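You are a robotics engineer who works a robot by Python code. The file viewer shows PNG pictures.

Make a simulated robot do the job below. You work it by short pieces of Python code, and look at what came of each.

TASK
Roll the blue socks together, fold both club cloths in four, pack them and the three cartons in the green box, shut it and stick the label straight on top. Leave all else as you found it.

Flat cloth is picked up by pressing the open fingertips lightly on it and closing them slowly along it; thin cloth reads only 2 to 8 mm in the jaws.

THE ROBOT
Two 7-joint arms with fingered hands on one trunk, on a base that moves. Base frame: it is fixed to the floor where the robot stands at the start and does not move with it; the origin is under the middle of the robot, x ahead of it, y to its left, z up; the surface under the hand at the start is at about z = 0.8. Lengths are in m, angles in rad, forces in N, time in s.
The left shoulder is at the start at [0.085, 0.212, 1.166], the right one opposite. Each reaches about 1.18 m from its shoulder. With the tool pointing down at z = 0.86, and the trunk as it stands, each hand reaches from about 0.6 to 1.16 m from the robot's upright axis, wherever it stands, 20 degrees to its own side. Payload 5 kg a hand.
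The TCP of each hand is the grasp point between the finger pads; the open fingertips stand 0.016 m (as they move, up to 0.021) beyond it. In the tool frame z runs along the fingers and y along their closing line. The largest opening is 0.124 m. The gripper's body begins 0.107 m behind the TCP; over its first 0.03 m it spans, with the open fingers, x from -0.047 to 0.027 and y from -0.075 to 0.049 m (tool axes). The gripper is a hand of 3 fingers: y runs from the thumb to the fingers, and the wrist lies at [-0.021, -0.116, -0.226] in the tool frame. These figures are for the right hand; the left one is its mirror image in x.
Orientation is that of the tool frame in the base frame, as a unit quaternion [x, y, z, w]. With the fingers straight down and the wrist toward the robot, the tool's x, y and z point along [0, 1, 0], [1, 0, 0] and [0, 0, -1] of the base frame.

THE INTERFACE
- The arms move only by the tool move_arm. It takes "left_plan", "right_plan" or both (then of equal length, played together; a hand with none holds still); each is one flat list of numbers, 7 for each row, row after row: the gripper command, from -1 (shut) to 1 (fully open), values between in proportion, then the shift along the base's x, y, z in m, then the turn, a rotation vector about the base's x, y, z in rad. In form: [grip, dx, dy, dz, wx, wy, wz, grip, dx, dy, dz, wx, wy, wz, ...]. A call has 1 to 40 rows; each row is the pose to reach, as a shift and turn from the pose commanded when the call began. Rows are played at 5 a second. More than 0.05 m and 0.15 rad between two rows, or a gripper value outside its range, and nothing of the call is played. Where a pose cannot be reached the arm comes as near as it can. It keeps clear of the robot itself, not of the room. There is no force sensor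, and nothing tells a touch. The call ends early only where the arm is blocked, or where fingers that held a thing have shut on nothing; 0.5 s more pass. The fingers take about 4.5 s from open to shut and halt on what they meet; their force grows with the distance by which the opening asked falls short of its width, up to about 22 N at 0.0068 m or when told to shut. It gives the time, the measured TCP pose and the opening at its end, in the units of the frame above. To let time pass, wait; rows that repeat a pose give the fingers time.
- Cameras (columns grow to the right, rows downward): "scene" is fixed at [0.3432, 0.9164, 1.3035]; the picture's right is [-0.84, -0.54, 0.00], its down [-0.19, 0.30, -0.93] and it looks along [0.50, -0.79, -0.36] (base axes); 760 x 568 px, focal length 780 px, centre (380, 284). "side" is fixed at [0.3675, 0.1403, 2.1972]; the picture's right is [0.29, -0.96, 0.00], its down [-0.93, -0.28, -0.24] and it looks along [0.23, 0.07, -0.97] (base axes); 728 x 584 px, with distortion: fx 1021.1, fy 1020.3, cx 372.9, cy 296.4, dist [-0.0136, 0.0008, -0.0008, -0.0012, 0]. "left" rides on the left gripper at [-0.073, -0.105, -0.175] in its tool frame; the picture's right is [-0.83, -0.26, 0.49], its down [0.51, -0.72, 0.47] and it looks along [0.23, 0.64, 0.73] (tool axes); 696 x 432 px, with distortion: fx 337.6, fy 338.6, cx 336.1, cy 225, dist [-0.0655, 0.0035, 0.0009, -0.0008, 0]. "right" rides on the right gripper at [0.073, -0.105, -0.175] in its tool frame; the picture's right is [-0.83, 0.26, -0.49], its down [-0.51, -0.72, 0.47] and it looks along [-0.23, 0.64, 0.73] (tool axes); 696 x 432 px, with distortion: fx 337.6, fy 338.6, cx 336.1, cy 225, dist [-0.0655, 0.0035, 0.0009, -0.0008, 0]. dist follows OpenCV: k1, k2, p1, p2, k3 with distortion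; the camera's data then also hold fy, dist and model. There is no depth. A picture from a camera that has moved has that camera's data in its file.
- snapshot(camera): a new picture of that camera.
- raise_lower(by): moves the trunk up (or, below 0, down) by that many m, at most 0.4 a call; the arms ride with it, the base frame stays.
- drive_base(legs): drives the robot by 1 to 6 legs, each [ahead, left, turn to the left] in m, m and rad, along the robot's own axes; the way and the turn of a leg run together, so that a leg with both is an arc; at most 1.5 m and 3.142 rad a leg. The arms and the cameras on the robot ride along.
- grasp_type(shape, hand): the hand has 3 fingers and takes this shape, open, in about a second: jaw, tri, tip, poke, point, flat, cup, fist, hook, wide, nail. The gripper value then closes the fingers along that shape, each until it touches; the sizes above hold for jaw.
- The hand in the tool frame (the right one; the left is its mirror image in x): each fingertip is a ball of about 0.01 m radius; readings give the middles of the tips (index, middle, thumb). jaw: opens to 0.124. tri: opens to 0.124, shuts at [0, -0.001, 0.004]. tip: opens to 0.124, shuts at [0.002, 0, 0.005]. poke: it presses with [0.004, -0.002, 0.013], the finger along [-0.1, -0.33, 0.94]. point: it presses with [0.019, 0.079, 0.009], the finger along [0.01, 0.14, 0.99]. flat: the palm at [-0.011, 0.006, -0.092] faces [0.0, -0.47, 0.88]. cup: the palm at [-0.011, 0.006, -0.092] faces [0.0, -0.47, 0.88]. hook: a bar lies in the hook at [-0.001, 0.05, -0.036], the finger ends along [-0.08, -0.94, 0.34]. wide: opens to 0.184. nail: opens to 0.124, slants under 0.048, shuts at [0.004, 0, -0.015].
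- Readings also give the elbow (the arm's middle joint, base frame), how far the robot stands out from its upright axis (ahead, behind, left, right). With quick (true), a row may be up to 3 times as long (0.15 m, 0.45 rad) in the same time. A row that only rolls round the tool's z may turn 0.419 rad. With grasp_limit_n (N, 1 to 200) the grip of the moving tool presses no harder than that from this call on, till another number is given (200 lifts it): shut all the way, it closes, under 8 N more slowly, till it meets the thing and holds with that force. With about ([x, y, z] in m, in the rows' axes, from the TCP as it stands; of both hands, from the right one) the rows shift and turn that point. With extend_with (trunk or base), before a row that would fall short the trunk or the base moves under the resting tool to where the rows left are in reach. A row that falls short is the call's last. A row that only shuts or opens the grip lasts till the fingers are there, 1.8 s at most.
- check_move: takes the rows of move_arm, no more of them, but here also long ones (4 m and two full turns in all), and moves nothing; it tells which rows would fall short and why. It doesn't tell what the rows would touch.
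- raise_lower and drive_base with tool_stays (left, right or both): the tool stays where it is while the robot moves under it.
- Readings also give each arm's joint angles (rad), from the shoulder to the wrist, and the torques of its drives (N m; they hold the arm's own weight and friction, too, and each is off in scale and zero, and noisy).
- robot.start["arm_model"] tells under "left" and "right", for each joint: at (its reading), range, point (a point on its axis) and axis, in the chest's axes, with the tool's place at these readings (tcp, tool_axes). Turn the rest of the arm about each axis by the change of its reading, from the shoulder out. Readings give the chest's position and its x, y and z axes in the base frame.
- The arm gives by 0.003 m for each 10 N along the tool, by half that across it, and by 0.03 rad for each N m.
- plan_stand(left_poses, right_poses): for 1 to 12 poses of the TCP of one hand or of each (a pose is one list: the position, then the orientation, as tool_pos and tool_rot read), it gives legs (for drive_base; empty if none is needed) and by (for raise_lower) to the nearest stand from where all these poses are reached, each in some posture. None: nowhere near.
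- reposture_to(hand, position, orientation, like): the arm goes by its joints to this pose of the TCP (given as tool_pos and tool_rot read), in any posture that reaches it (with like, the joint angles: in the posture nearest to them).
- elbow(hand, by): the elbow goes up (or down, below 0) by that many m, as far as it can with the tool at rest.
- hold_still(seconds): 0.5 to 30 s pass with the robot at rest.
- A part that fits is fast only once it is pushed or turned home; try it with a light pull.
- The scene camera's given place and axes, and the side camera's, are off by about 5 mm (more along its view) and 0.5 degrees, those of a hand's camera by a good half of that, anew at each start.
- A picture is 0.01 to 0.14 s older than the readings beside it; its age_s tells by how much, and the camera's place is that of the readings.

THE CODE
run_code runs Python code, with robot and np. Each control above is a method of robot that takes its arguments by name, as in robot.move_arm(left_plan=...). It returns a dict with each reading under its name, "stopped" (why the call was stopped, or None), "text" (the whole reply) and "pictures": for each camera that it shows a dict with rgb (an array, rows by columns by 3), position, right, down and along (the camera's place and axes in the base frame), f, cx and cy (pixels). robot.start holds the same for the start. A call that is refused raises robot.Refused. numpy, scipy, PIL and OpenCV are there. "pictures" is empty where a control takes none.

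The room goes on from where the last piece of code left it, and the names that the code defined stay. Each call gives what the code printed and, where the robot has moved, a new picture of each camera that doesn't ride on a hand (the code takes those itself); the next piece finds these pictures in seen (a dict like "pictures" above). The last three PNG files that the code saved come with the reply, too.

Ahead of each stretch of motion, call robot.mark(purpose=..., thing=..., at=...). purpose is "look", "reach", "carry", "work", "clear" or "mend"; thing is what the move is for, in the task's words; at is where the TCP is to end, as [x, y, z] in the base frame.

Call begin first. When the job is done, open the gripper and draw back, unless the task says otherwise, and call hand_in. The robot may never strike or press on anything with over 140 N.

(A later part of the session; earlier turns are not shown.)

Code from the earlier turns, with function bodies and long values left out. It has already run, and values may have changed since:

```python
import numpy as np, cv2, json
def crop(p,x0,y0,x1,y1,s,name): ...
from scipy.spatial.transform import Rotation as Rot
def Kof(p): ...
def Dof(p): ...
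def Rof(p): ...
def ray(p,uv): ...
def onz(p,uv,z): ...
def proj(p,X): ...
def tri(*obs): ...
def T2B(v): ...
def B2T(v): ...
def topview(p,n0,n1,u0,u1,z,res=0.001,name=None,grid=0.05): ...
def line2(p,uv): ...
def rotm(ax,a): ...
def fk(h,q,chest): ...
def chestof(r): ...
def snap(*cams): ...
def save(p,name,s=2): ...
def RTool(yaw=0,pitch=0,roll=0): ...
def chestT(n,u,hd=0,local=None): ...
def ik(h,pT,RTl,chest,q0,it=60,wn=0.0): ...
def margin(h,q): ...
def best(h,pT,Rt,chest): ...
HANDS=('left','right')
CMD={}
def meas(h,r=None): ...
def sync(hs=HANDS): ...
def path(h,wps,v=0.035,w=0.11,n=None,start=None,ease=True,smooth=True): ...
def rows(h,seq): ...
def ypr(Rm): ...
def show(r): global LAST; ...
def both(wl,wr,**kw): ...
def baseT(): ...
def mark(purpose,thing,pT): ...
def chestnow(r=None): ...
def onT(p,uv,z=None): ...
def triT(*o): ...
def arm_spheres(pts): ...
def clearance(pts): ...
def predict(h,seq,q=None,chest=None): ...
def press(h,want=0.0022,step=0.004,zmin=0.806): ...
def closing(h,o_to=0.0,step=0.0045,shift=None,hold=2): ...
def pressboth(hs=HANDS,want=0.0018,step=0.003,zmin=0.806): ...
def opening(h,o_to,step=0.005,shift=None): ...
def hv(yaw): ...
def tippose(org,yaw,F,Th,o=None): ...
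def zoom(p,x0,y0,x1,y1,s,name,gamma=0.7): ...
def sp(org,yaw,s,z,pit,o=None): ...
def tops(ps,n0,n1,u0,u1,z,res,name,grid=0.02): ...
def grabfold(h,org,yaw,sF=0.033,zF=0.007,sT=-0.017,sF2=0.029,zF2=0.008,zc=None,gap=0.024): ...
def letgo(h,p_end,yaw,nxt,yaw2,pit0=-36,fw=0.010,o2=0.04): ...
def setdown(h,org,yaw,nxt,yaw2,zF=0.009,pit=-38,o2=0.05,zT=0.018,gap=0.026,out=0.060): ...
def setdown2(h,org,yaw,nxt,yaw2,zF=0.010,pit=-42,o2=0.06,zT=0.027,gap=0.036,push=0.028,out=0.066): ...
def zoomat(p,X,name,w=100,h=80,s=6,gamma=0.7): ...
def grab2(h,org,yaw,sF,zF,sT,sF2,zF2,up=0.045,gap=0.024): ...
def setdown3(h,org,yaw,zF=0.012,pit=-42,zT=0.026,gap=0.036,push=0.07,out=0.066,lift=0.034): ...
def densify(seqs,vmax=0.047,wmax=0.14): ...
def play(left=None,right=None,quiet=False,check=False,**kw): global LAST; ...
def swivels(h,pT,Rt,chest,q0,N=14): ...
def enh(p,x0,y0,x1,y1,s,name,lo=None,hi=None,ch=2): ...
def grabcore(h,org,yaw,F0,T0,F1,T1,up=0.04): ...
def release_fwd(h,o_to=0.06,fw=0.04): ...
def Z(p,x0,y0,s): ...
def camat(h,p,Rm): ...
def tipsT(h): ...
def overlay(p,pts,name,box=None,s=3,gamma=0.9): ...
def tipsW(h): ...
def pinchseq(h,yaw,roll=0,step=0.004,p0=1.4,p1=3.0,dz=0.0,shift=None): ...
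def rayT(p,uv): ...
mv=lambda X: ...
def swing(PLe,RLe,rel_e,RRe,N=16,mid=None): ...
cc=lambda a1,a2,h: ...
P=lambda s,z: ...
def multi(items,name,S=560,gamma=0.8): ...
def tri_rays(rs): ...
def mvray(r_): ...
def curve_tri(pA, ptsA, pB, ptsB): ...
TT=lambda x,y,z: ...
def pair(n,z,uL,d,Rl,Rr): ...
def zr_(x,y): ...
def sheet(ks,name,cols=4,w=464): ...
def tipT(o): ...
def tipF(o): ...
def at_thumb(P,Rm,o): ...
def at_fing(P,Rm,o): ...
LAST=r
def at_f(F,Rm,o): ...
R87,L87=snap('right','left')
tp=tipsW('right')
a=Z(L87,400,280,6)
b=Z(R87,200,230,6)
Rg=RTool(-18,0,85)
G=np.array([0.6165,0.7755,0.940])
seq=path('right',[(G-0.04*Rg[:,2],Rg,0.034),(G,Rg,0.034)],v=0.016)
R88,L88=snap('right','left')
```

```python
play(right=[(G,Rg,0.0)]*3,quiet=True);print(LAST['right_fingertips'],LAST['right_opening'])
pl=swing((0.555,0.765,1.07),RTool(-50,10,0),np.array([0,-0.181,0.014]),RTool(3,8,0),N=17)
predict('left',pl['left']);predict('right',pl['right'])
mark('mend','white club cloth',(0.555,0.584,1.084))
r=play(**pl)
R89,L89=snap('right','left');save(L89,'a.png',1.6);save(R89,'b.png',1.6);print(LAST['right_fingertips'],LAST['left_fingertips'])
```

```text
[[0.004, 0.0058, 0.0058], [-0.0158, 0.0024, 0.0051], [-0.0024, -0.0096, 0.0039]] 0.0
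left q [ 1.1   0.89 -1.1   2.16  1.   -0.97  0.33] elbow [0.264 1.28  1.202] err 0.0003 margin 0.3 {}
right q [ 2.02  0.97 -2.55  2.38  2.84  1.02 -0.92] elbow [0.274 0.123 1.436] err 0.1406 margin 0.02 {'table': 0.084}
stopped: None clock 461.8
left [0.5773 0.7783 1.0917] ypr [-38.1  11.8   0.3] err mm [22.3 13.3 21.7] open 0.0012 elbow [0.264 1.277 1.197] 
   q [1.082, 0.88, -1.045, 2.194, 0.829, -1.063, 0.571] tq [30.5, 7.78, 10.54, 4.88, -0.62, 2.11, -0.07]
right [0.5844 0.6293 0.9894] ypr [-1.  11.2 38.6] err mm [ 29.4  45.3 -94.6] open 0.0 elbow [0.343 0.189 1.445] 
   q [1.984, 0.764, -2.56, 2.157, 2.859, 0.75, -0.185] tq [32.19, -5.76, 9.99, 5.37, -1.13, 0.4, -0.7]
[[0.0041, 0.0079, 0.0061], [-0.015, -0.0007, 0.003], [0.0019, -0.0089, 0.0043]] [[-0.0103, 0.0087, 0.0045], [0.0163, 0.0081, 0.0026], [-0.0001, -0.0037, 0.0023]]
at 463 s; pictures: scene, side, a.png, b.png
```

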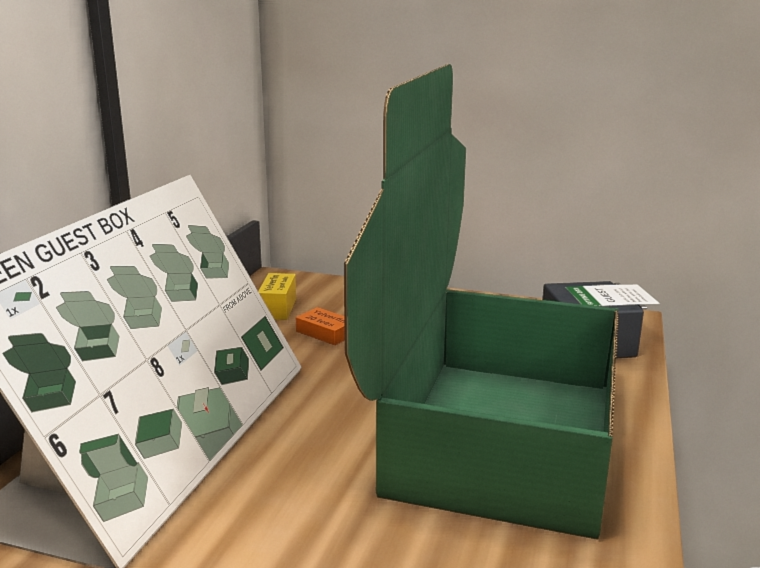

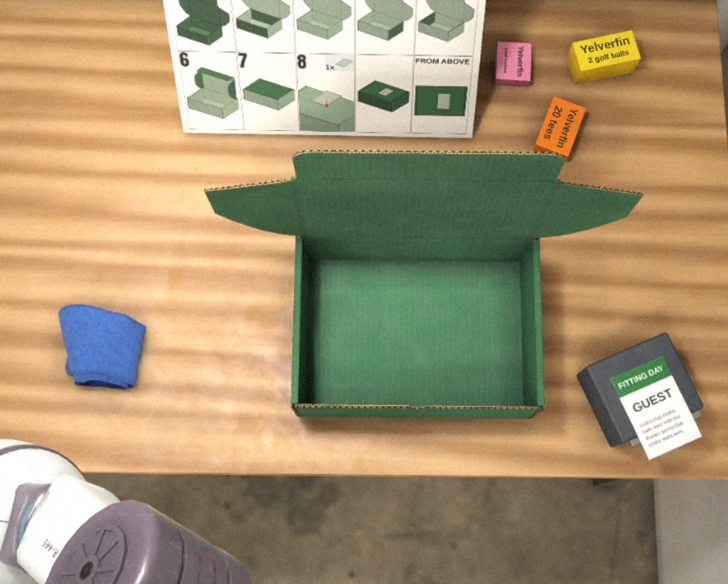

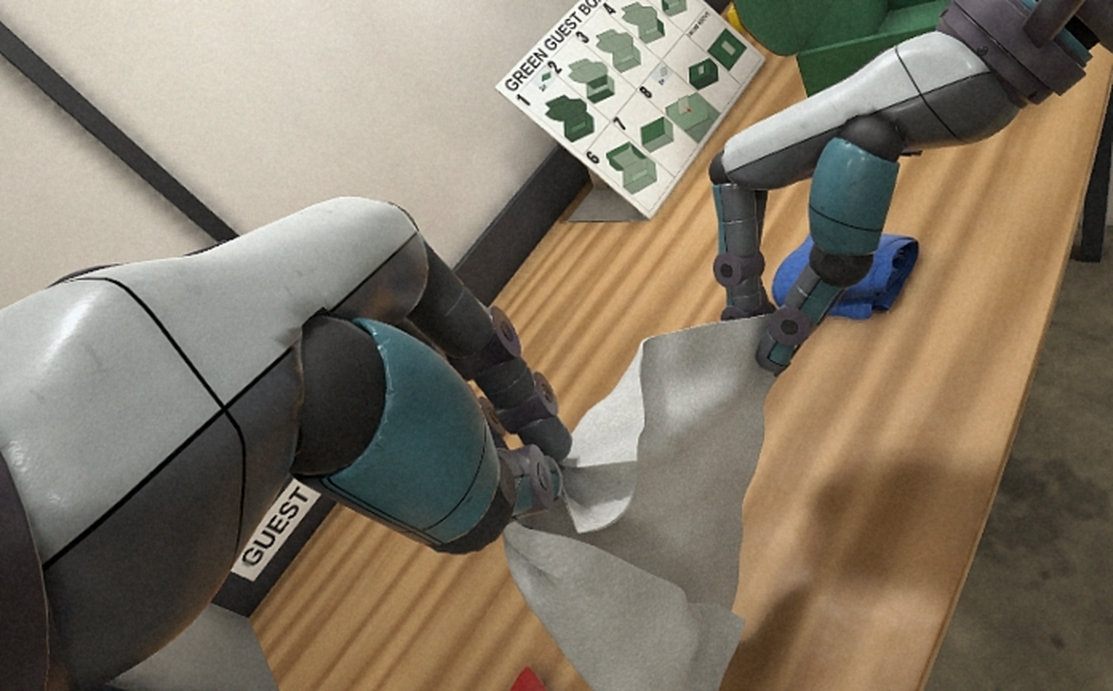

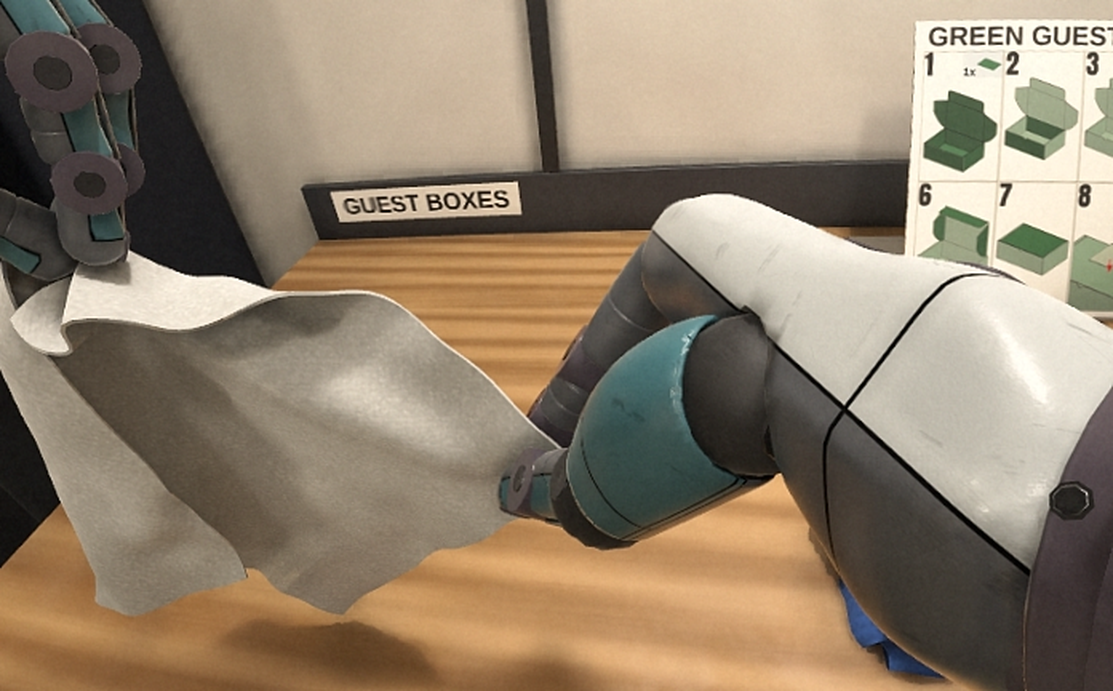

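```python
print(LAST['text'][-900:])
sync();CMD['left'][2]=0.0;CMD['right'][2]=0.0
print([ (np.round(j['range'],2).tolist(),np.round(j['axis'],2).tolist()) for j in robot.start['arm_model']['right']['joints']] if 'joints' in robot.start['arm_model']['right'] else robot.start['arm_model']['right'])
```

```text
9894]
right_tool_rot: [0.596, 0.727, 0.273, -0.206]
right_opening: 0.0
right_shape: jaw
right_fingertips: [[0.0041, 0.0079, 0.0061], [-0.015, -0.0007, 0.003], [0.0019, -0.0089, 0.0043]]
right_joint angles: [1.984, 0.764, -2.56, 2.157, 2.859, 0.75, -0.185]
right_joint torques: [32.19, -5.76, 9.99, 5.37, -1.13, 0.4, -0.7]
right_elbow: [0.2769, 0.2769, 1.445]
right hand out of reach, approached as far as the arm can: row 10 (row 10: joint 3, 5 at its end (1 is at the shoulder); short by 0.017 m and 0.105 rad)
left joints allow a turn about the tool's z of: [3.665, -1.222]
right joints allow a turn about the tool's z of: [0.0, -5.76]
trunk travel left (down, up): [-0.559, 0.004]
robot x, y, heading: [-0.2209, 0.6781, 0.285]
stands out: [0.66, 0.26, 0.65, 0.62]
chest position: [-0.23, 0.6792, 1.3781]
chest axes: [[0.9504, 0.2795, -0.1363], [-0.2822, 0.9594, -0.0001], [0.1308, 0.0386, 0.9907]]
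{'at': [1.2048, 0.3817, -0.39602, 2.19999, 0.38729, -2.00887, 0.59725], 'range': [[-1.15192, 2.96706], [-0.40143, 2.56563], [-2.56563, 2.56563], [0.03491, 2.51327], [-2.86234, 2.86234], [-2.00713, 2.00713], [-3.00197, 3.00197]], 'point': [[0.02, -0.128, 0.0], [0.02, -0.2117, 0.0], [0.1444, -0.2652, -0.0477], [0.4513, -0.3771, -0.1298], [0.4672, -0.3084, -0.0021], [0.4268, -0.1557, 0.2532], [0.4783, -0.1556, 0.2339]], 'axis': [[0.0, -1.0, 0.0], [-0.3578, 0.0, -0.9338], [0.8666, -0.3724, -0.3321], [-0.1828, -0.8562, 0.4831], [-0.1346, 0.5086, 0.8504], [0.1986, -0.827, 0.526], [0.9362, 0.0013, -0.3514]], 'slides': [False, False, False, False, False, False, False], 'tcp': [0.6454, -0.134, 0.125], 'tool_axes': [[-0.0011, 1.0, 0.0007], [0.8441, 0.0006, 0.5362], [0.5362, 0.0012, -0.8441]], 'ax': array([[ 0.    , -1.    ,  0.    ],
       [-0.3578,  0.    , -0.9338],
       [ 0.8666, -0.3724, -0.3321],
       [-0.1828, -0.8563,  0.4831],
       [-0.1346,  0.5086,  0.8504],
       [ 0.1986, -0.827 ,  0.526 ],
       [ 0.9362,  0.0013, -0.3514]]), 'pt': array([[ 0.02  , -0.128 ,  0.    ],
       [ 0.02  , -0.2117,  0.    ],
       [ 0.1444, -0.2652, -0.0477],
       [ 0.4513, -0.3771, -0.1298],
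       [ 0.4672, -0.3084, -0.0021],
       [ 0.4268, -0.1557,  0.2532],
       [ 0.4783, -0.1556,  0.2339]]), 'rg': array([[-1.1519,  2.9671],
       [-0.4014,  2.5656],
       [-2.5656,  2.5656],
       [ 0.0349,  2.5133],
       [-2.8623,  2.8623],
       [-2.0071,  2.0071],
       [-3.002 ,  3.002 ]]), 'R0': array([[-0.0011,  0.8441,  0.5362],
       [ 1.    ,  0.0006,  0.0012],
       [ 0.0007,  0.5362, -0.8441]])}
at 463 s; pictures: none, as the robot has not moved
```

```python
def selfmotion(h,p,Rm,q,sign,N=60,st=0.08,pr=True,ch=None):
    ch=ch or chestnow();q=np.array(q,float);prev=None;out=[]
    for i in range(N):
        pp,RR,pts,axs=fk(h,q,ch);J=np.r_[np.cross(axs,pp-pts).T,0.3*axs.T]
        v=np.linalg.svd(J)[2][-1]
        if prev is None:
            e1=fk(h,q+0.01*v,ch)[2][3][2]-pts[3][2]
            if e1*sign<0: v=-v
        elif v@prev<0: v=-v
        prev=v;q=q+st*v
        for k in range(5):
            pp,RR,pts,axs=fk(h,q,ch);J=np.r_[np.cross(axs,pp-pts).T,0.3*axs.T]
            e=np.r_[p-pp,0.3*Rot.from_matrix(Rm@RR.T).as_rotvec()];q=q+np.linalg.pinv(J)@e
        out.append((q.copy(),pts[3].copy()))
        if pr and i%3==0: print(np.round(q,2),np.round(pts[3],3),round(margin(h,q),2))
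    return out
o=selfmotion('right',*meas('right'),LAST['right_joint angles'],-1,N=54)
```

```text
[ 1.96  0.79 -2.52  2.16  2.88  0.74 -0.24] [0.338 0.18  1.434] -0.02
[ 1.87  0.87 -2.39  2.16  2.95  0.72 -0.39] [0.319 0.157 1.402] -0.08
[ 1.76  0.93 -2.26  2.16  3.01  0.7  -0.53] [0.301 0.14  1.37 ] -0.15
[ 1.65  0.97 -2.11  2.16  3.08  0.69 -0.67] [0.283 0.127 1.34 ] -0.21
[ 1.53  1.01 -1.97  2.16  3.14  0.69 -0.79] [0.267 0.119 1.312] -0.27
[ 1.4   1.03 -1.81  2.16  3.19  0.69 -0.91] [0.251 0.113 1.284] -0.33
[ 1.27  1.04 -1.66  2.16  3.25  0.7  -1.02] [0.236 0.111 1.257] -0.38
[ 1.14  1.04 -1.5   2.16  3.3   0.71 -1.13] [0.221 0.11  1.23 ] -0.44
[ 1.    1.03 -1.34  2.16  3.35  0.72 -1.24] [0.206 0.113 1.203] -0.49
[ 0.87  1.01 -1.19  2.16  3.4   0.74 -1.36] [0.19  0.118 1.175] -0.53
[ 0.75  0.98 -1.03  2.16  3.44  0.76 -1.47] [0.174 0.126 1.145] -0.58
[ 0.63  0.93 -0.88  2.16  3.49  0.79 -1.6 ] [0.156 0.139 1.113] -0.63
[ 0.52  0.86 -0.74  2.16  3.53  0.83 -1.73] [0.137 0.158 1.079] -0.67
[ 0.42  0.78 -0.6   2.16  3.57  0.87 -1.87] [0.118 0.184 1.043] -0.71
[ 0.34  0.68 -0.47  2.16  3.61  0.93 -2.01] [0.099 0.218 1.007] -0.74
[ 0.28  0.56 -0.36  2.16  3.63  0.99 -2.16] [0.081 0.261 0.972] -0.77
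[ 0.23  0.43 -0.25  2.16  3.64  1.06 -2.31] [0.066 0.313 0.942] -0.78
[ 0.2   0.29 -0.15  2.16  3.64  1.13 -2.46] [0.055 0.372 0.919] -0.78
at 463 s; pictures: none, as the robot has not moved
```

```python
def trace(h,seq,q=None,every=2):
    q=np.array(LAST[h+'_joint angles'] if q is None else q);ch=chestnow()
    for i,(p,Rm,o) in enumerate(seq):
        q,e,pts=ik(h,p,Rm,ch,q)
        if i%every==0 or i==len(seq)-1: print(i,np.round(ypr(Rm)),np.round(q,2),'el',np.round(pts[3],2),'e',round(e,4))
    return q
p0=CMD['right'][0]
# orientation reached by unbending the wrist only
q=np.array(LAST['right_joint angles'])
for q6 in (0.75,0.4,0,-0.4,-0.8):
    qq=q.copy();qq[5]=q6;pp,RR,pts,_=fk('right',qq,chestnow());print(q6,np.round(pp,3),ypr(RR))
```

```text
0.75 [0.583 0.63  0.989] [-1.  11.  38.7]
0.4 [0.507 0.668 0.967] [ 2.  -6.8 41.5]
0 [0.407 0.686 0.968] [  3.9 -28.   45.5]
-0.4 [0.311 0.675 0.997] [  3.7 -50.7  49.7]
-0.8 [0.233 0.637 1.048] [  0.7 -75.5  53.4]
at 463 s; pictures: none, as the robot has not moved
```

```python
qt,e,pts=ik('right',np.array([0.58,0.60,1.03]),RTool(5,8,0),chestnow(),[0.9,0.8,-0.9,2.0,0.6,-1.2,0.8]);print(np.round(qt,2),e,pts[3])
def jpath(qs,Ps,N):
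    out=[];qs=np.array(qs);Ps=np.array(Ps);ts=np.linspace(0,1,len(qs))
    for s in np.arange(1,N+1)/N:
        q=np.array([np.interp(s,ts,qs[:,k]) for k in range(7)]);P=np.array([np.interp(s,ts,Ps[:,k]) for k in range(3)])
        for k in range(20):
            pp,RR,pts,axs=fk('right',q,chestnow());J=np.cross(axs,pp-pts).T[:,:4]
            q[:4]+=np.linalg.pinv(J)@(P-pp)
        out.append((P,RR,0.0,q.copy(),pts[3]))
    return out
q0=np.array(LAST['right_joint angles'])
qm=np.array([1.3,0.9,-1.6,2.0,2.3,-0.1,0.0]);qm2=np.array([1.05,0.9,-1.2,2.0,1.8,-0.7,0.1])
jp=jpath([q0,qm,qm2,qt],[p0,p0,[0.58,0.615,1.01],[0.58,0.60,1.03]],24)
for i,x in enumerate(jp):
    if i%2: print(i,ypr(x[1]),np.round(x[3],2),np.round(x[4],2))
trace('right',[x[:3] for x in jp]);
```

```text
[ 0.86  0.79 -0.93  2.23  0.42 -1.46  1.02] 5.891353468100127e-07 [0.2422 0.1845 1.1229]
1 [ 0.1  7.8 47.7] [ 1.83  0.92 -2.37  2.1   2.72  0.54 -0.14] [0.3  0.14 1.39]
3 [ 4.2  6.5 53.4] [ 1.64  1.01 -2.15  2.03  2.58  0.32 -0.09] [0.27 0.12 1.34]
5 [10.5  6.7 56. ] [ 1.45  1.05 -1.9   1.96  2.44  0.11 -0.05] [0.24 0.11 1.3 ]
7 [17.   6.8 56.5] [ 1.26  1.06 -1.65  1.89  2.3  -0.1   0.  ] [0.23 0.11 1.26]
9 [24.3  8.2 52.8] [ 1.21  1.05 -1.54  1.86  2.17 -0.25  0.03] [0.23 0.11 1.25]
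11 [30.   8.1 48.3] [ 1.16  1.04 -1.42  1.84  2.05 -0.4   0.05] [0.23 0.11 1.24]
13 [34.2  6.8 43.4] [ 1.11  1.02 -1.3   1.83  1.92 -0.55  0.08] [0.23 0.12 1.22]
15 [37.3  4.8 38.3] [ 1.06  0.99 -1.18  1.83  1.8  -0.7   0.1 ] [0.23 0.12 1.21]
17 [34.3 -0.9 26.6] [ 1.05  0.95 -1.09  1.91  1.45 -0.89  0.33] [0.24 0.14 1.2 ]
19 [28.5 -2.6 14.3] [ 1.01  0.91 -1.01  2.02  1.11 -1.08  0.56] [0.25 0.15 1.18]
21 [18.9  0.6  4.4] [ 0.95  0.86 -0.96  2.13  0.76 -1.27  0.79] [0.25 0.16 1.16]
23 [5. 8. 0.] [ 0.86  0.79 -0.93  2.23  0.42 -1.46  1.02] [0.24 0.18 1.12]
0 [-1.  9. 44.] [ 1.94  0.82 -2.51  2.13  2.77  0.66 -0.11] el [0.33 0.17 1.43] e 0.0
2 [ 2.  7. 51.] [ 1.82  0.92 -2.39  2.06  2.55  0.47  0.04] el [0.3  0.14 1.39] e 0.0
4 [ 7.  6. 55.] [ 1.67  1.   -2.2   1.99  2.3   0.28  0.19] el [0.27 0.12 1.34] e 0.0001
6 [14.  7. 56.] [ 1.37  1.06 -1.79  1.92  1.98  0.01  0.37] el [0.24 0.11 1.28] e 0.0001
8 [21.  8. 55.] [ 1.08  1.05 -1.39  1.88  1.98 -0.25  0.22] el [0.21 0.11 1.22] e 0.0
10 [27.  8. 51.] [ 1.08  1.04 -1.35  1.85  2.   -0.37  0.11] el [0.22 0.11 1.22] e 0.0
12 [32.  8. 46.] [ 1.13  1.03 -1.35  1.84  1.98 -0.48  0.07] el [0.23 0.11 1.23] e 0.0
14 [36.  6. 41.] [ 1.18  1.02 -1.37  1.83  1.93 -0.57  0.05] el [0.24 0.12 1.24] e 0.0
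16 [36.  2. 33.] [ 1.3   1.01 -1.45  1.86  1.75 -0.65  0.19] el [0.25 0.12 1.27] e 0.0
18 [32. -2. 20.] [ 1.42  0.99 -1.55  1.96  1.38 -0.74  0.52] el [0.27 0.12 1.29] e 0.0
20 [24. -2.  9.] [ 1.47  0.97 -1.58  2.08  0.99 -0.91  0.89] el [0.28 0.13 1.3 ] e 0.0001
22 [12.  4.  1.] [ 1.44  0.94 -1.58  2.18  0.66 -1.15  1.23] el [0.29 0.14 1.29] e 0.0001
23 [5. 8. 0.] [ 1.41  0.92 -1.58  2.23  0.51 -1.28  1.39] el [0.3  0.15 1.28] e 0.0001
at 463 s; pictures: none, as the robot has not moved
```

```python
PLc=CMD['left'][0]
seq=[]
for x in jp[:15]:
    d=x[0]-PLc;d*=min(1,0.181/np.linalg.norm(d));seq.append((PLc+d,x[1],0.0))
seq=seq[0:15:1]
mark('mend','white club cloth',seq[-1][0])
r=play(right=seq);print([l for l in r['text'].split('\n') if 'reach' in l])
```

```text
stopped: None clock 466.5
left [0.5768 0.7783 1.092 ] ypr [-38.1  11.8   0.3] err mm [-0.4  0.   0.3] open 0.0012 elbow [0.263 1.277 1.198] 
   q [1.079, 0.878, -1.047, 2.19, 0.827, -1.061, 0.571] tq [29.93, 7.81, 9.65, 3.42, -0.78, 2.04, -0.13]
right [0.5811 0.6183 1.0079] ypr [35.6  5.8 40.9] err mm [ 0.6  0.4 -0.1] open 0.0 elbow [0.237 0.119 1.236] 
   q [1.161, 1.011, -1.346, 1.829, 1.904, -0.579, 0.075] tq [31.09, 10.71, 14.49, 9.08, 0.5, 0.6, -0.8]
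[]
at 467 s; pictures: scene, side
```

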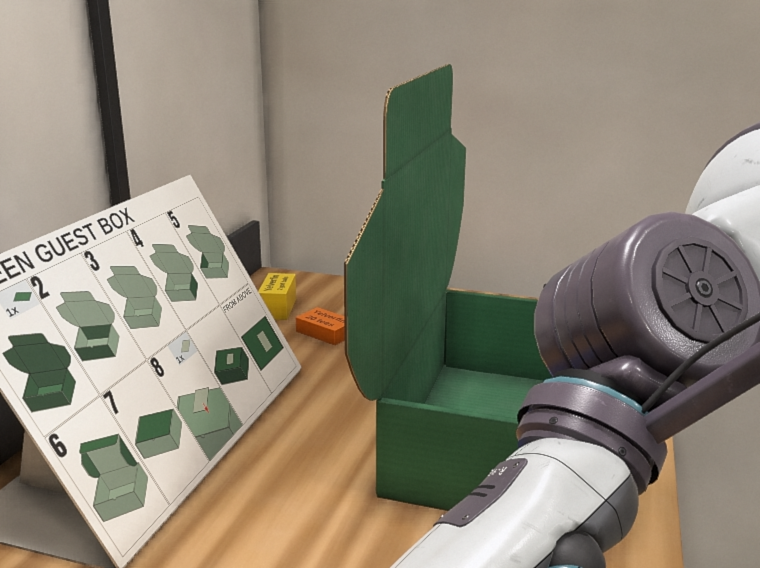

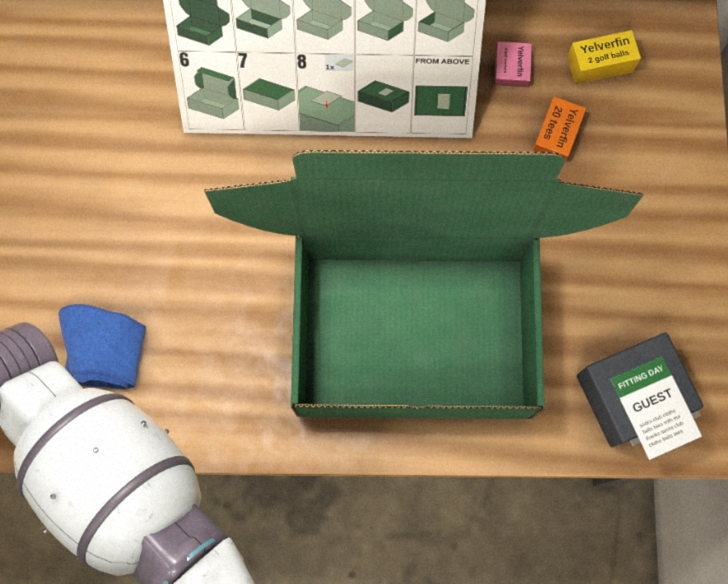

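```python
def chk(h,seq,skip=()):
    q=np.array(LAST[h+'_joint angles']);ch=chestnow();worst={};emax=0;mm=9;q6=[]
    for p,Rm,o in seq:
        q,e,pts=ik(h,np.array(p,float),Rm,ch,q);emax=max(emax,e);mm=min(mm,margin(h,q));q6.append(q[5])
        for k,v_ in clearance(pts).items(): worst[k]=min(worst.get(k,9),v_)
    near={k:float(v) for k,v in worst.items() if v<0.08 and k not in skip}
    print(' ',h,'q',np.round(q,2),'elbow',np.round(pts[3],2),'err',round(emax,4),'margin',round(mm,2),'q6max',round(max(q6),2),near)
    return emax<0.002 and mm>0.08 and all(v>0.01 for v in near.values()) and max(q6)<-0.12
def go(left=None,right=None,skip=(),force=False,**kw):
    ok=all([chk(h,s,skip) for h,s in (('left',left),('right',right)) if s])
    if not ok and not force:
        raise RuntimeError('path not safe: nothing played')
    r=play(left=left,right=right,**kw)
    bad=[l for l in r['text'].split('\n') if 'out of reach' in l or 'short by' in l]
    if bad or r['stopped']:
        print(bad);g={h:CMD[h][2] for h in HANDS};sync()
        for h in HANDS: CMD[h][2]=g[h]
    return r
pl=swing((0.56,0.765,1.06),RTool(-50,10,0),np.array([0,-0.184,0.014]),RTool(8,8,0),N=10)
r=go(**pl)
R89,L89=snap('right','left');save(L89,'a.png',1.6);save(R89,'b.png',1.6);print(LAST['right_fingertips'],LAST['left_fingertips'])
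```

```text
left q [ 1.08  0.88 -1.1   2.14  1.   -0.95  0.32] elbow [0.26 1.28 1.2 ] err 0.0002 margin 0.33 q6max -0.95 {}
  right q [ 1.4   1.   -1.48  2.3   0.6  -1.28  1.28] elbow [0.27 0.12 1.29] err 0.0001 margin 0.21 q6max -0.54 {}
stopped: None clock 469.9
left [0.5595 0.7652 1.06  ] ypr [-50.2  10.2  -0.2] err mm [-0.5  0.2  0. ] open 0.0012 elbow [0.262 1.279 1.196] 
   q [1.077, 0.883, -1.093, 2.145, 0.998, -0.953, 0.314] tq [30.4, 8.55, 10.56, 4.03, -0.32, 1.96, -0.22]
right [0.5598 0.5817 1.0741] ypr [ 8.   8.1 -0.1] err mm [-0.2  0.7  0.1] open 0.0 elbow [0.266 0.125 1.285] 
   q [1.375, 0.993, -1.44, 2.306, 0.595, -1.295, 1.267] tq [28.87, 5.0, 13.11, 6.68, -1.4, -0.14, -0.77]
[[0.0041, 0.0079, 0.0061], [-0.0155, -0.0007, 0.0032], [0.0031, -0.0092, 0.0036]] [[-0.0103, 0.0087, 0.0045], [0.0165, 0.0092, 0.0024], [0.0007, -0.004, 0.0018]]
at 471 s; pictures: scene, side, a.png, b.png
```

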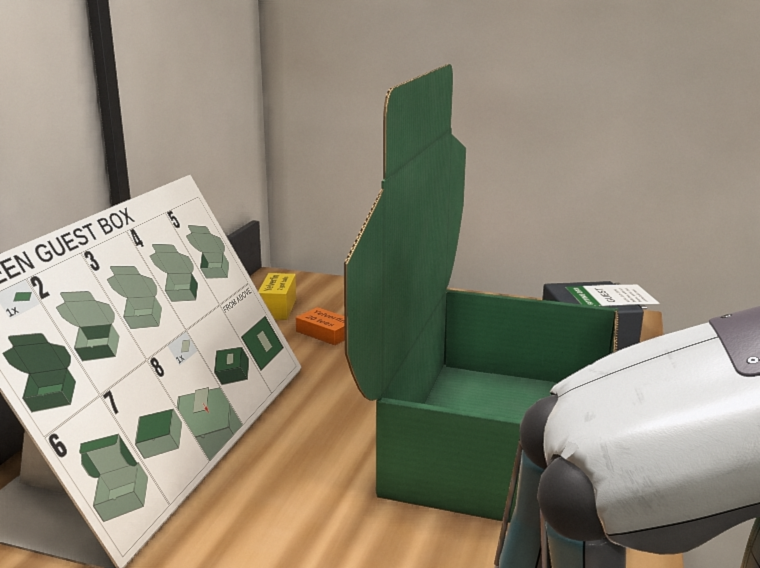

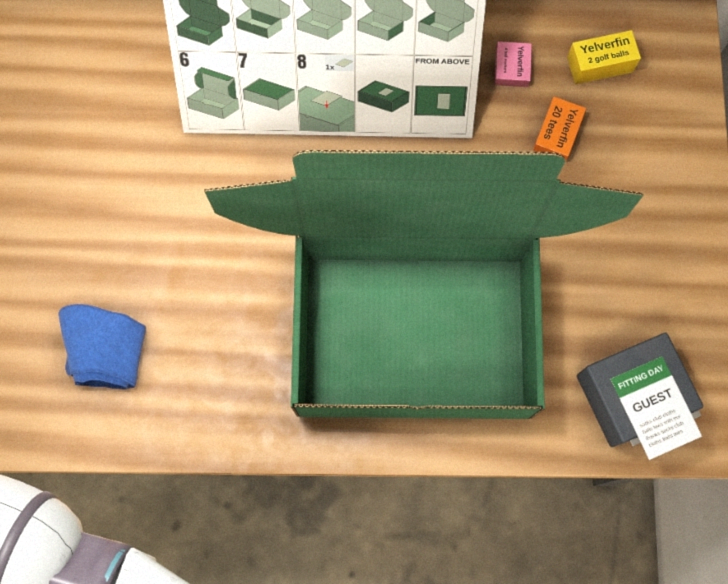

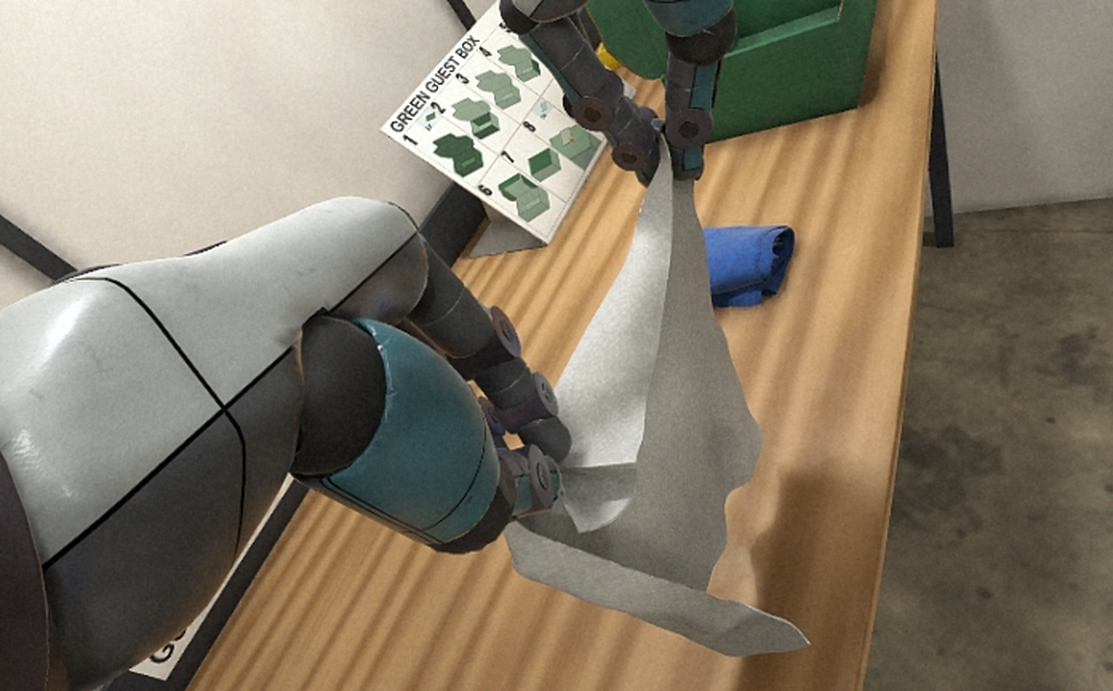

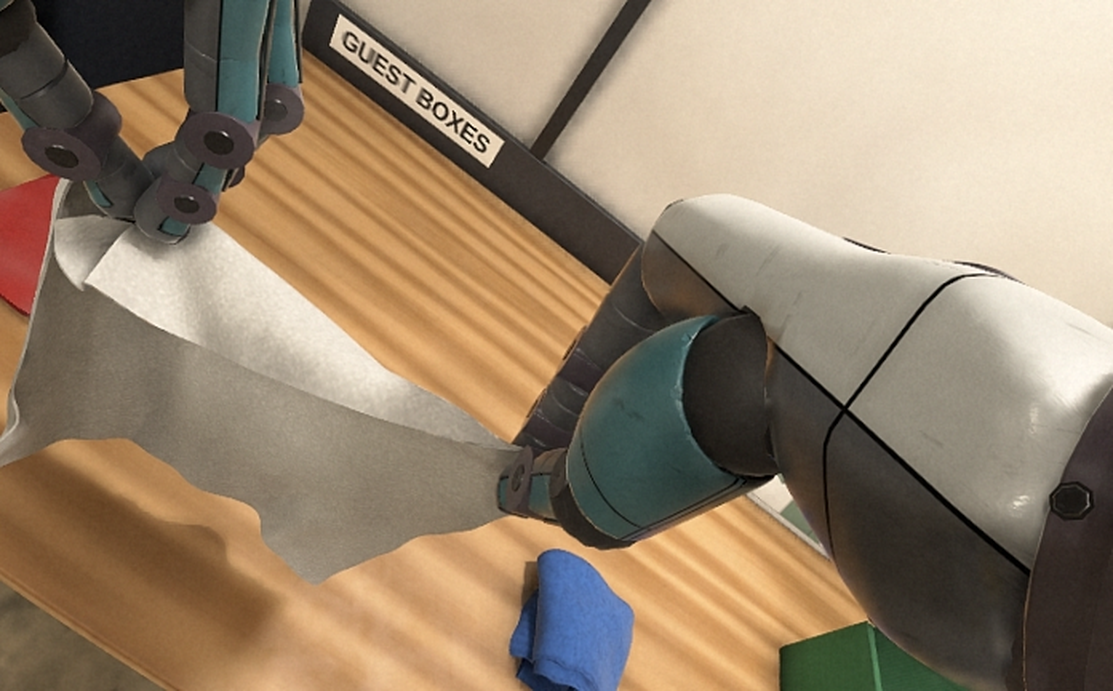

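```python
wl=[((0.572,0.785,1.03),RTool(-50,10,0),None),((0.655,0.775,0.958),RTool(-50,5,0),None),((0.752,0.762,0.897),RTool(-50,0,0),None)]
wr=[((0.575,0.602,1.05),RTool(6,5,0),None),((0.663,0.592,0.978),RTool(4,0,0),None),((0.765,0.579,0.914),RTool(3,-8,0),None)]
pl=both(wl,wr,v=0.02)
print([float(round(np.linalg.norm(a_[0]-b_[0]),3)) for a_,b_ in zip(pl['left'],pl['right'])])
mark('work','white club cloth',(0.765,0.579,0.914))
r=go(**pl)
R90,L90=snap('right','left');save(L90,'a.png',1.6);save(R90,'b.png',1.6)
tops([L90,R90],0.52,0.82,0.50,0.88,0.804,0.0006,'c.png')
```

```text
[0.184, 0.183, 0.184, 0.184, 0.184, 0.185, 0.185, 0.185, 0.184, 0.184, 0.184, 0.184, 0.184, 0.184, 0.184, 0.184, 0.184]
  left q [ 1.15  0.54 -1.21  1.39  1.18 -0.88 -0.13] elbow [0.36 1.15 1.16] err 0.0003 margin 0.38 q6max -0.88 {}
  right q [ 1.35  0.64 -1.49  1.47  0.89 -1.07  0.93] elbow [0.37 0.25 1.23] err 0.0003 margin 0.23 q6max -1.07 {}
stopped: None clock 475.1
left [0.7514 0.7618 0.8976] ypr [-50.2   0.3  -0. ] err mm [-0.6 -0.2  0.6] open 0.0012 elbow [0.355 1.149 1.16 ] 
   q [1.147, 0.546, -1.22, 1.393, 1.183, -0.876, -0.136] tq [41.51, 5.05, 9.89, 4.85, 0.11, 1.87, -0.25]
right [0.7648 0.5798 0.9144] ypr [ 3.2 -7.8 -0.1] err mm [-0.2  0.8  0.4] open 0.0 elbow [0.37  0.249 1.235] 
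   q [1.346, 0.637, -1.494, 1.475, 0.887, -1.072, 0.932] tq [41.61, 3.84, 14.35, 7.43, -0.94, 0.12, -0.65]
at 475 s; pictures: scene, side, b.png, _t.png, c.png
```

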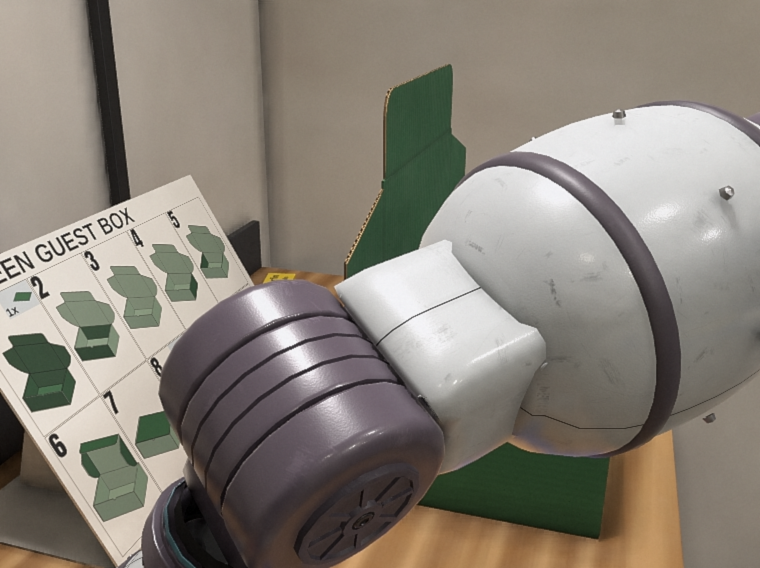

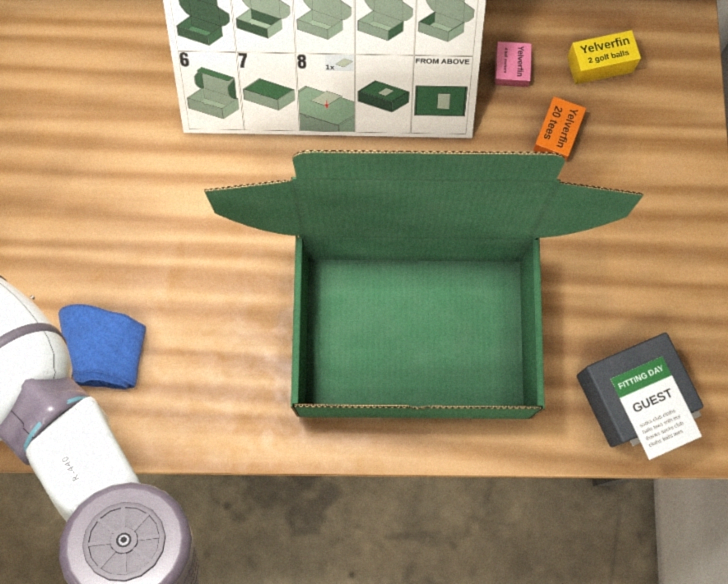

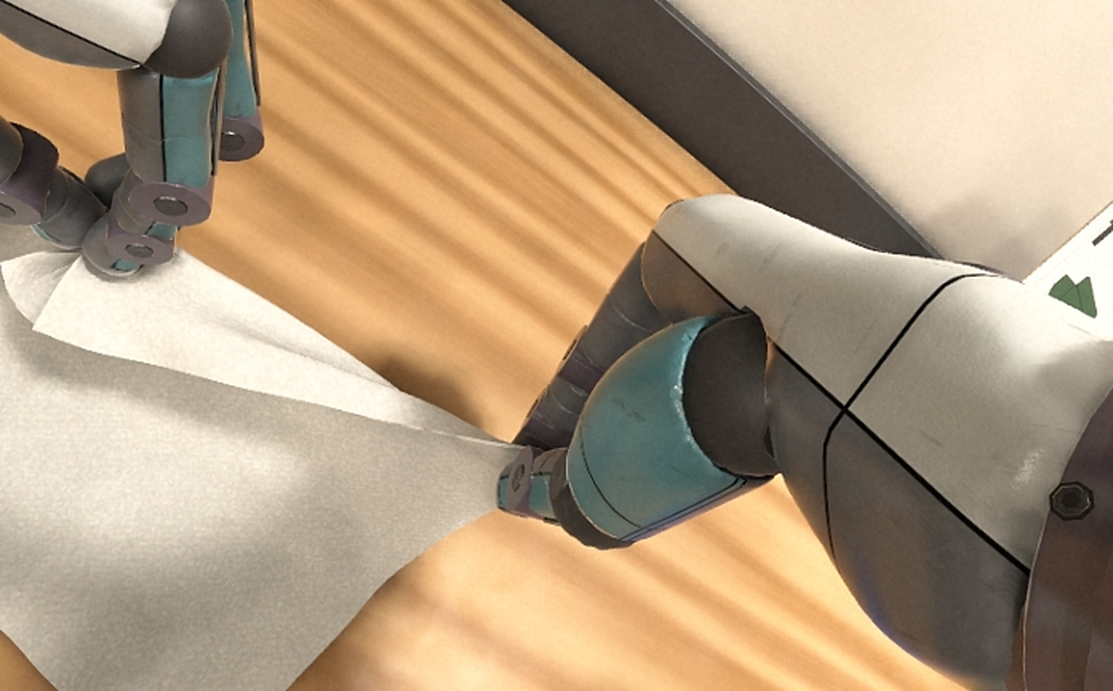

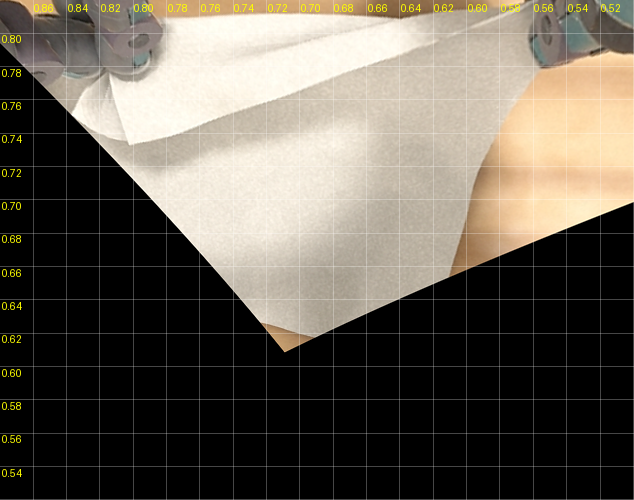

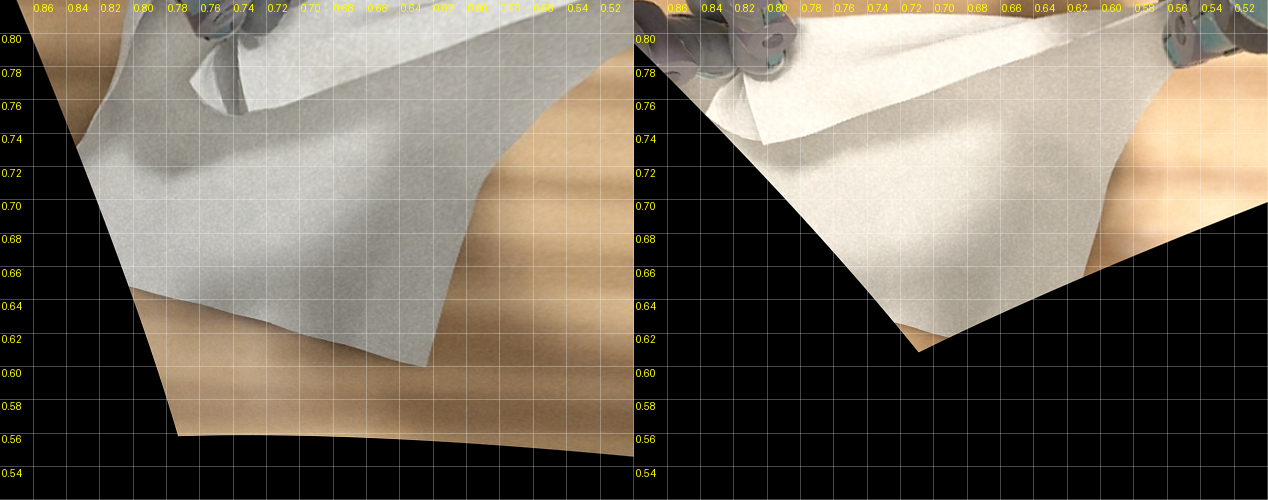

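```python
B0=np.array([0.599,0.625,0.802]);th=np.radians(-15)
e2=np.array([np.cos(th),np.sin(th),0]);e1=np.array([-np.sin(th),np.cos(th),0]);ez=np.array([0,0,1.])
cc=lambda a1,a2,h:B0+a1*e1+a2*e2+h*ez
wl=[(cc(0.197,0.120,0.084),RTool(-62,3,0),None),(cc(0.205,0.085,0.058),RTool(-74,3,0),None),(cc(0.206,0.060,0.036),RTool(-82,3,0),None)]
wr=[(cc(0.015,0.130,0.102),RTool(-5,2,0),None),(cc(0.022,0.074,0.072),RTool(-11,12,0),None),(cc(0.022,0.040,0.042),RTool(-14,18,0),None)]
n=12
pl=dict(left=path('left',wl,n=n),right=path('right',wr,n=n))
print([float(round(np.linalg.norm(a_[0]-b_[0]),3)) for a_,b_ in zip(pl['left'],pl['right'])])
mark('work','white club cloth',cc(0.022,0.030,0.025))
r=go(**pl)
R91,L91=snap('right','left');save(L91,'a.png',1.6);save(R91,'b.png',1.6)
tops([L91,R91],0.54,0.82,0.55,0.92,0.804,0.0005,'c.png')
```

```text
[0.183, 0.183, 0.183, 0.183, 0.184, 0.184, 0.184, 0.184, 0.184, 0.184, 0.185, 0.185]
  left q [ 1.07  0.56 -1.15  1.23  1.65 -1.01 -1.05] elbow [0.33 1.15 1.13] err 0.0003 margin 0.94 q6max -0.87 {}
  right q [ 1.09  0.62 -1.6   1.85 -0.   -1.43  1.74] elbow [0.32 0.25 1.14] err 0.0 margin 0.58 q6max -1.08 {}
stopped: None clock 477.9
left [0.7099 0.8083 0.8389] ypr [-82.2   3.4  -0.1] err mm [-0.3 -0.1  0.9] open 0.0012 elbow [0.335 1.154 1.133] 
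   q [1.065, 0.557, -1.147, 1.23, 1.656, -1.019, -1.059] tq [39.6, 6.31, 8.81, 5.47, 1.22, 1.03, -0.18]
right [0.643  0.6362 0.8444] ypr [-13.9  18.1  -0. ] err mm [-0.4  0.3  0.4] open 0.0 elbow [0.322 0.254 1.137] 
   q [1.087, 0.625, -1.593, 1.854, -0.005, -1.429, 1.731] tq [32.33, 3.43, 12.01, 10.81, -1.7, -0.65, -0.66]
at 478 s; pictures: scene, side, b.png, _t.png, c.png
```

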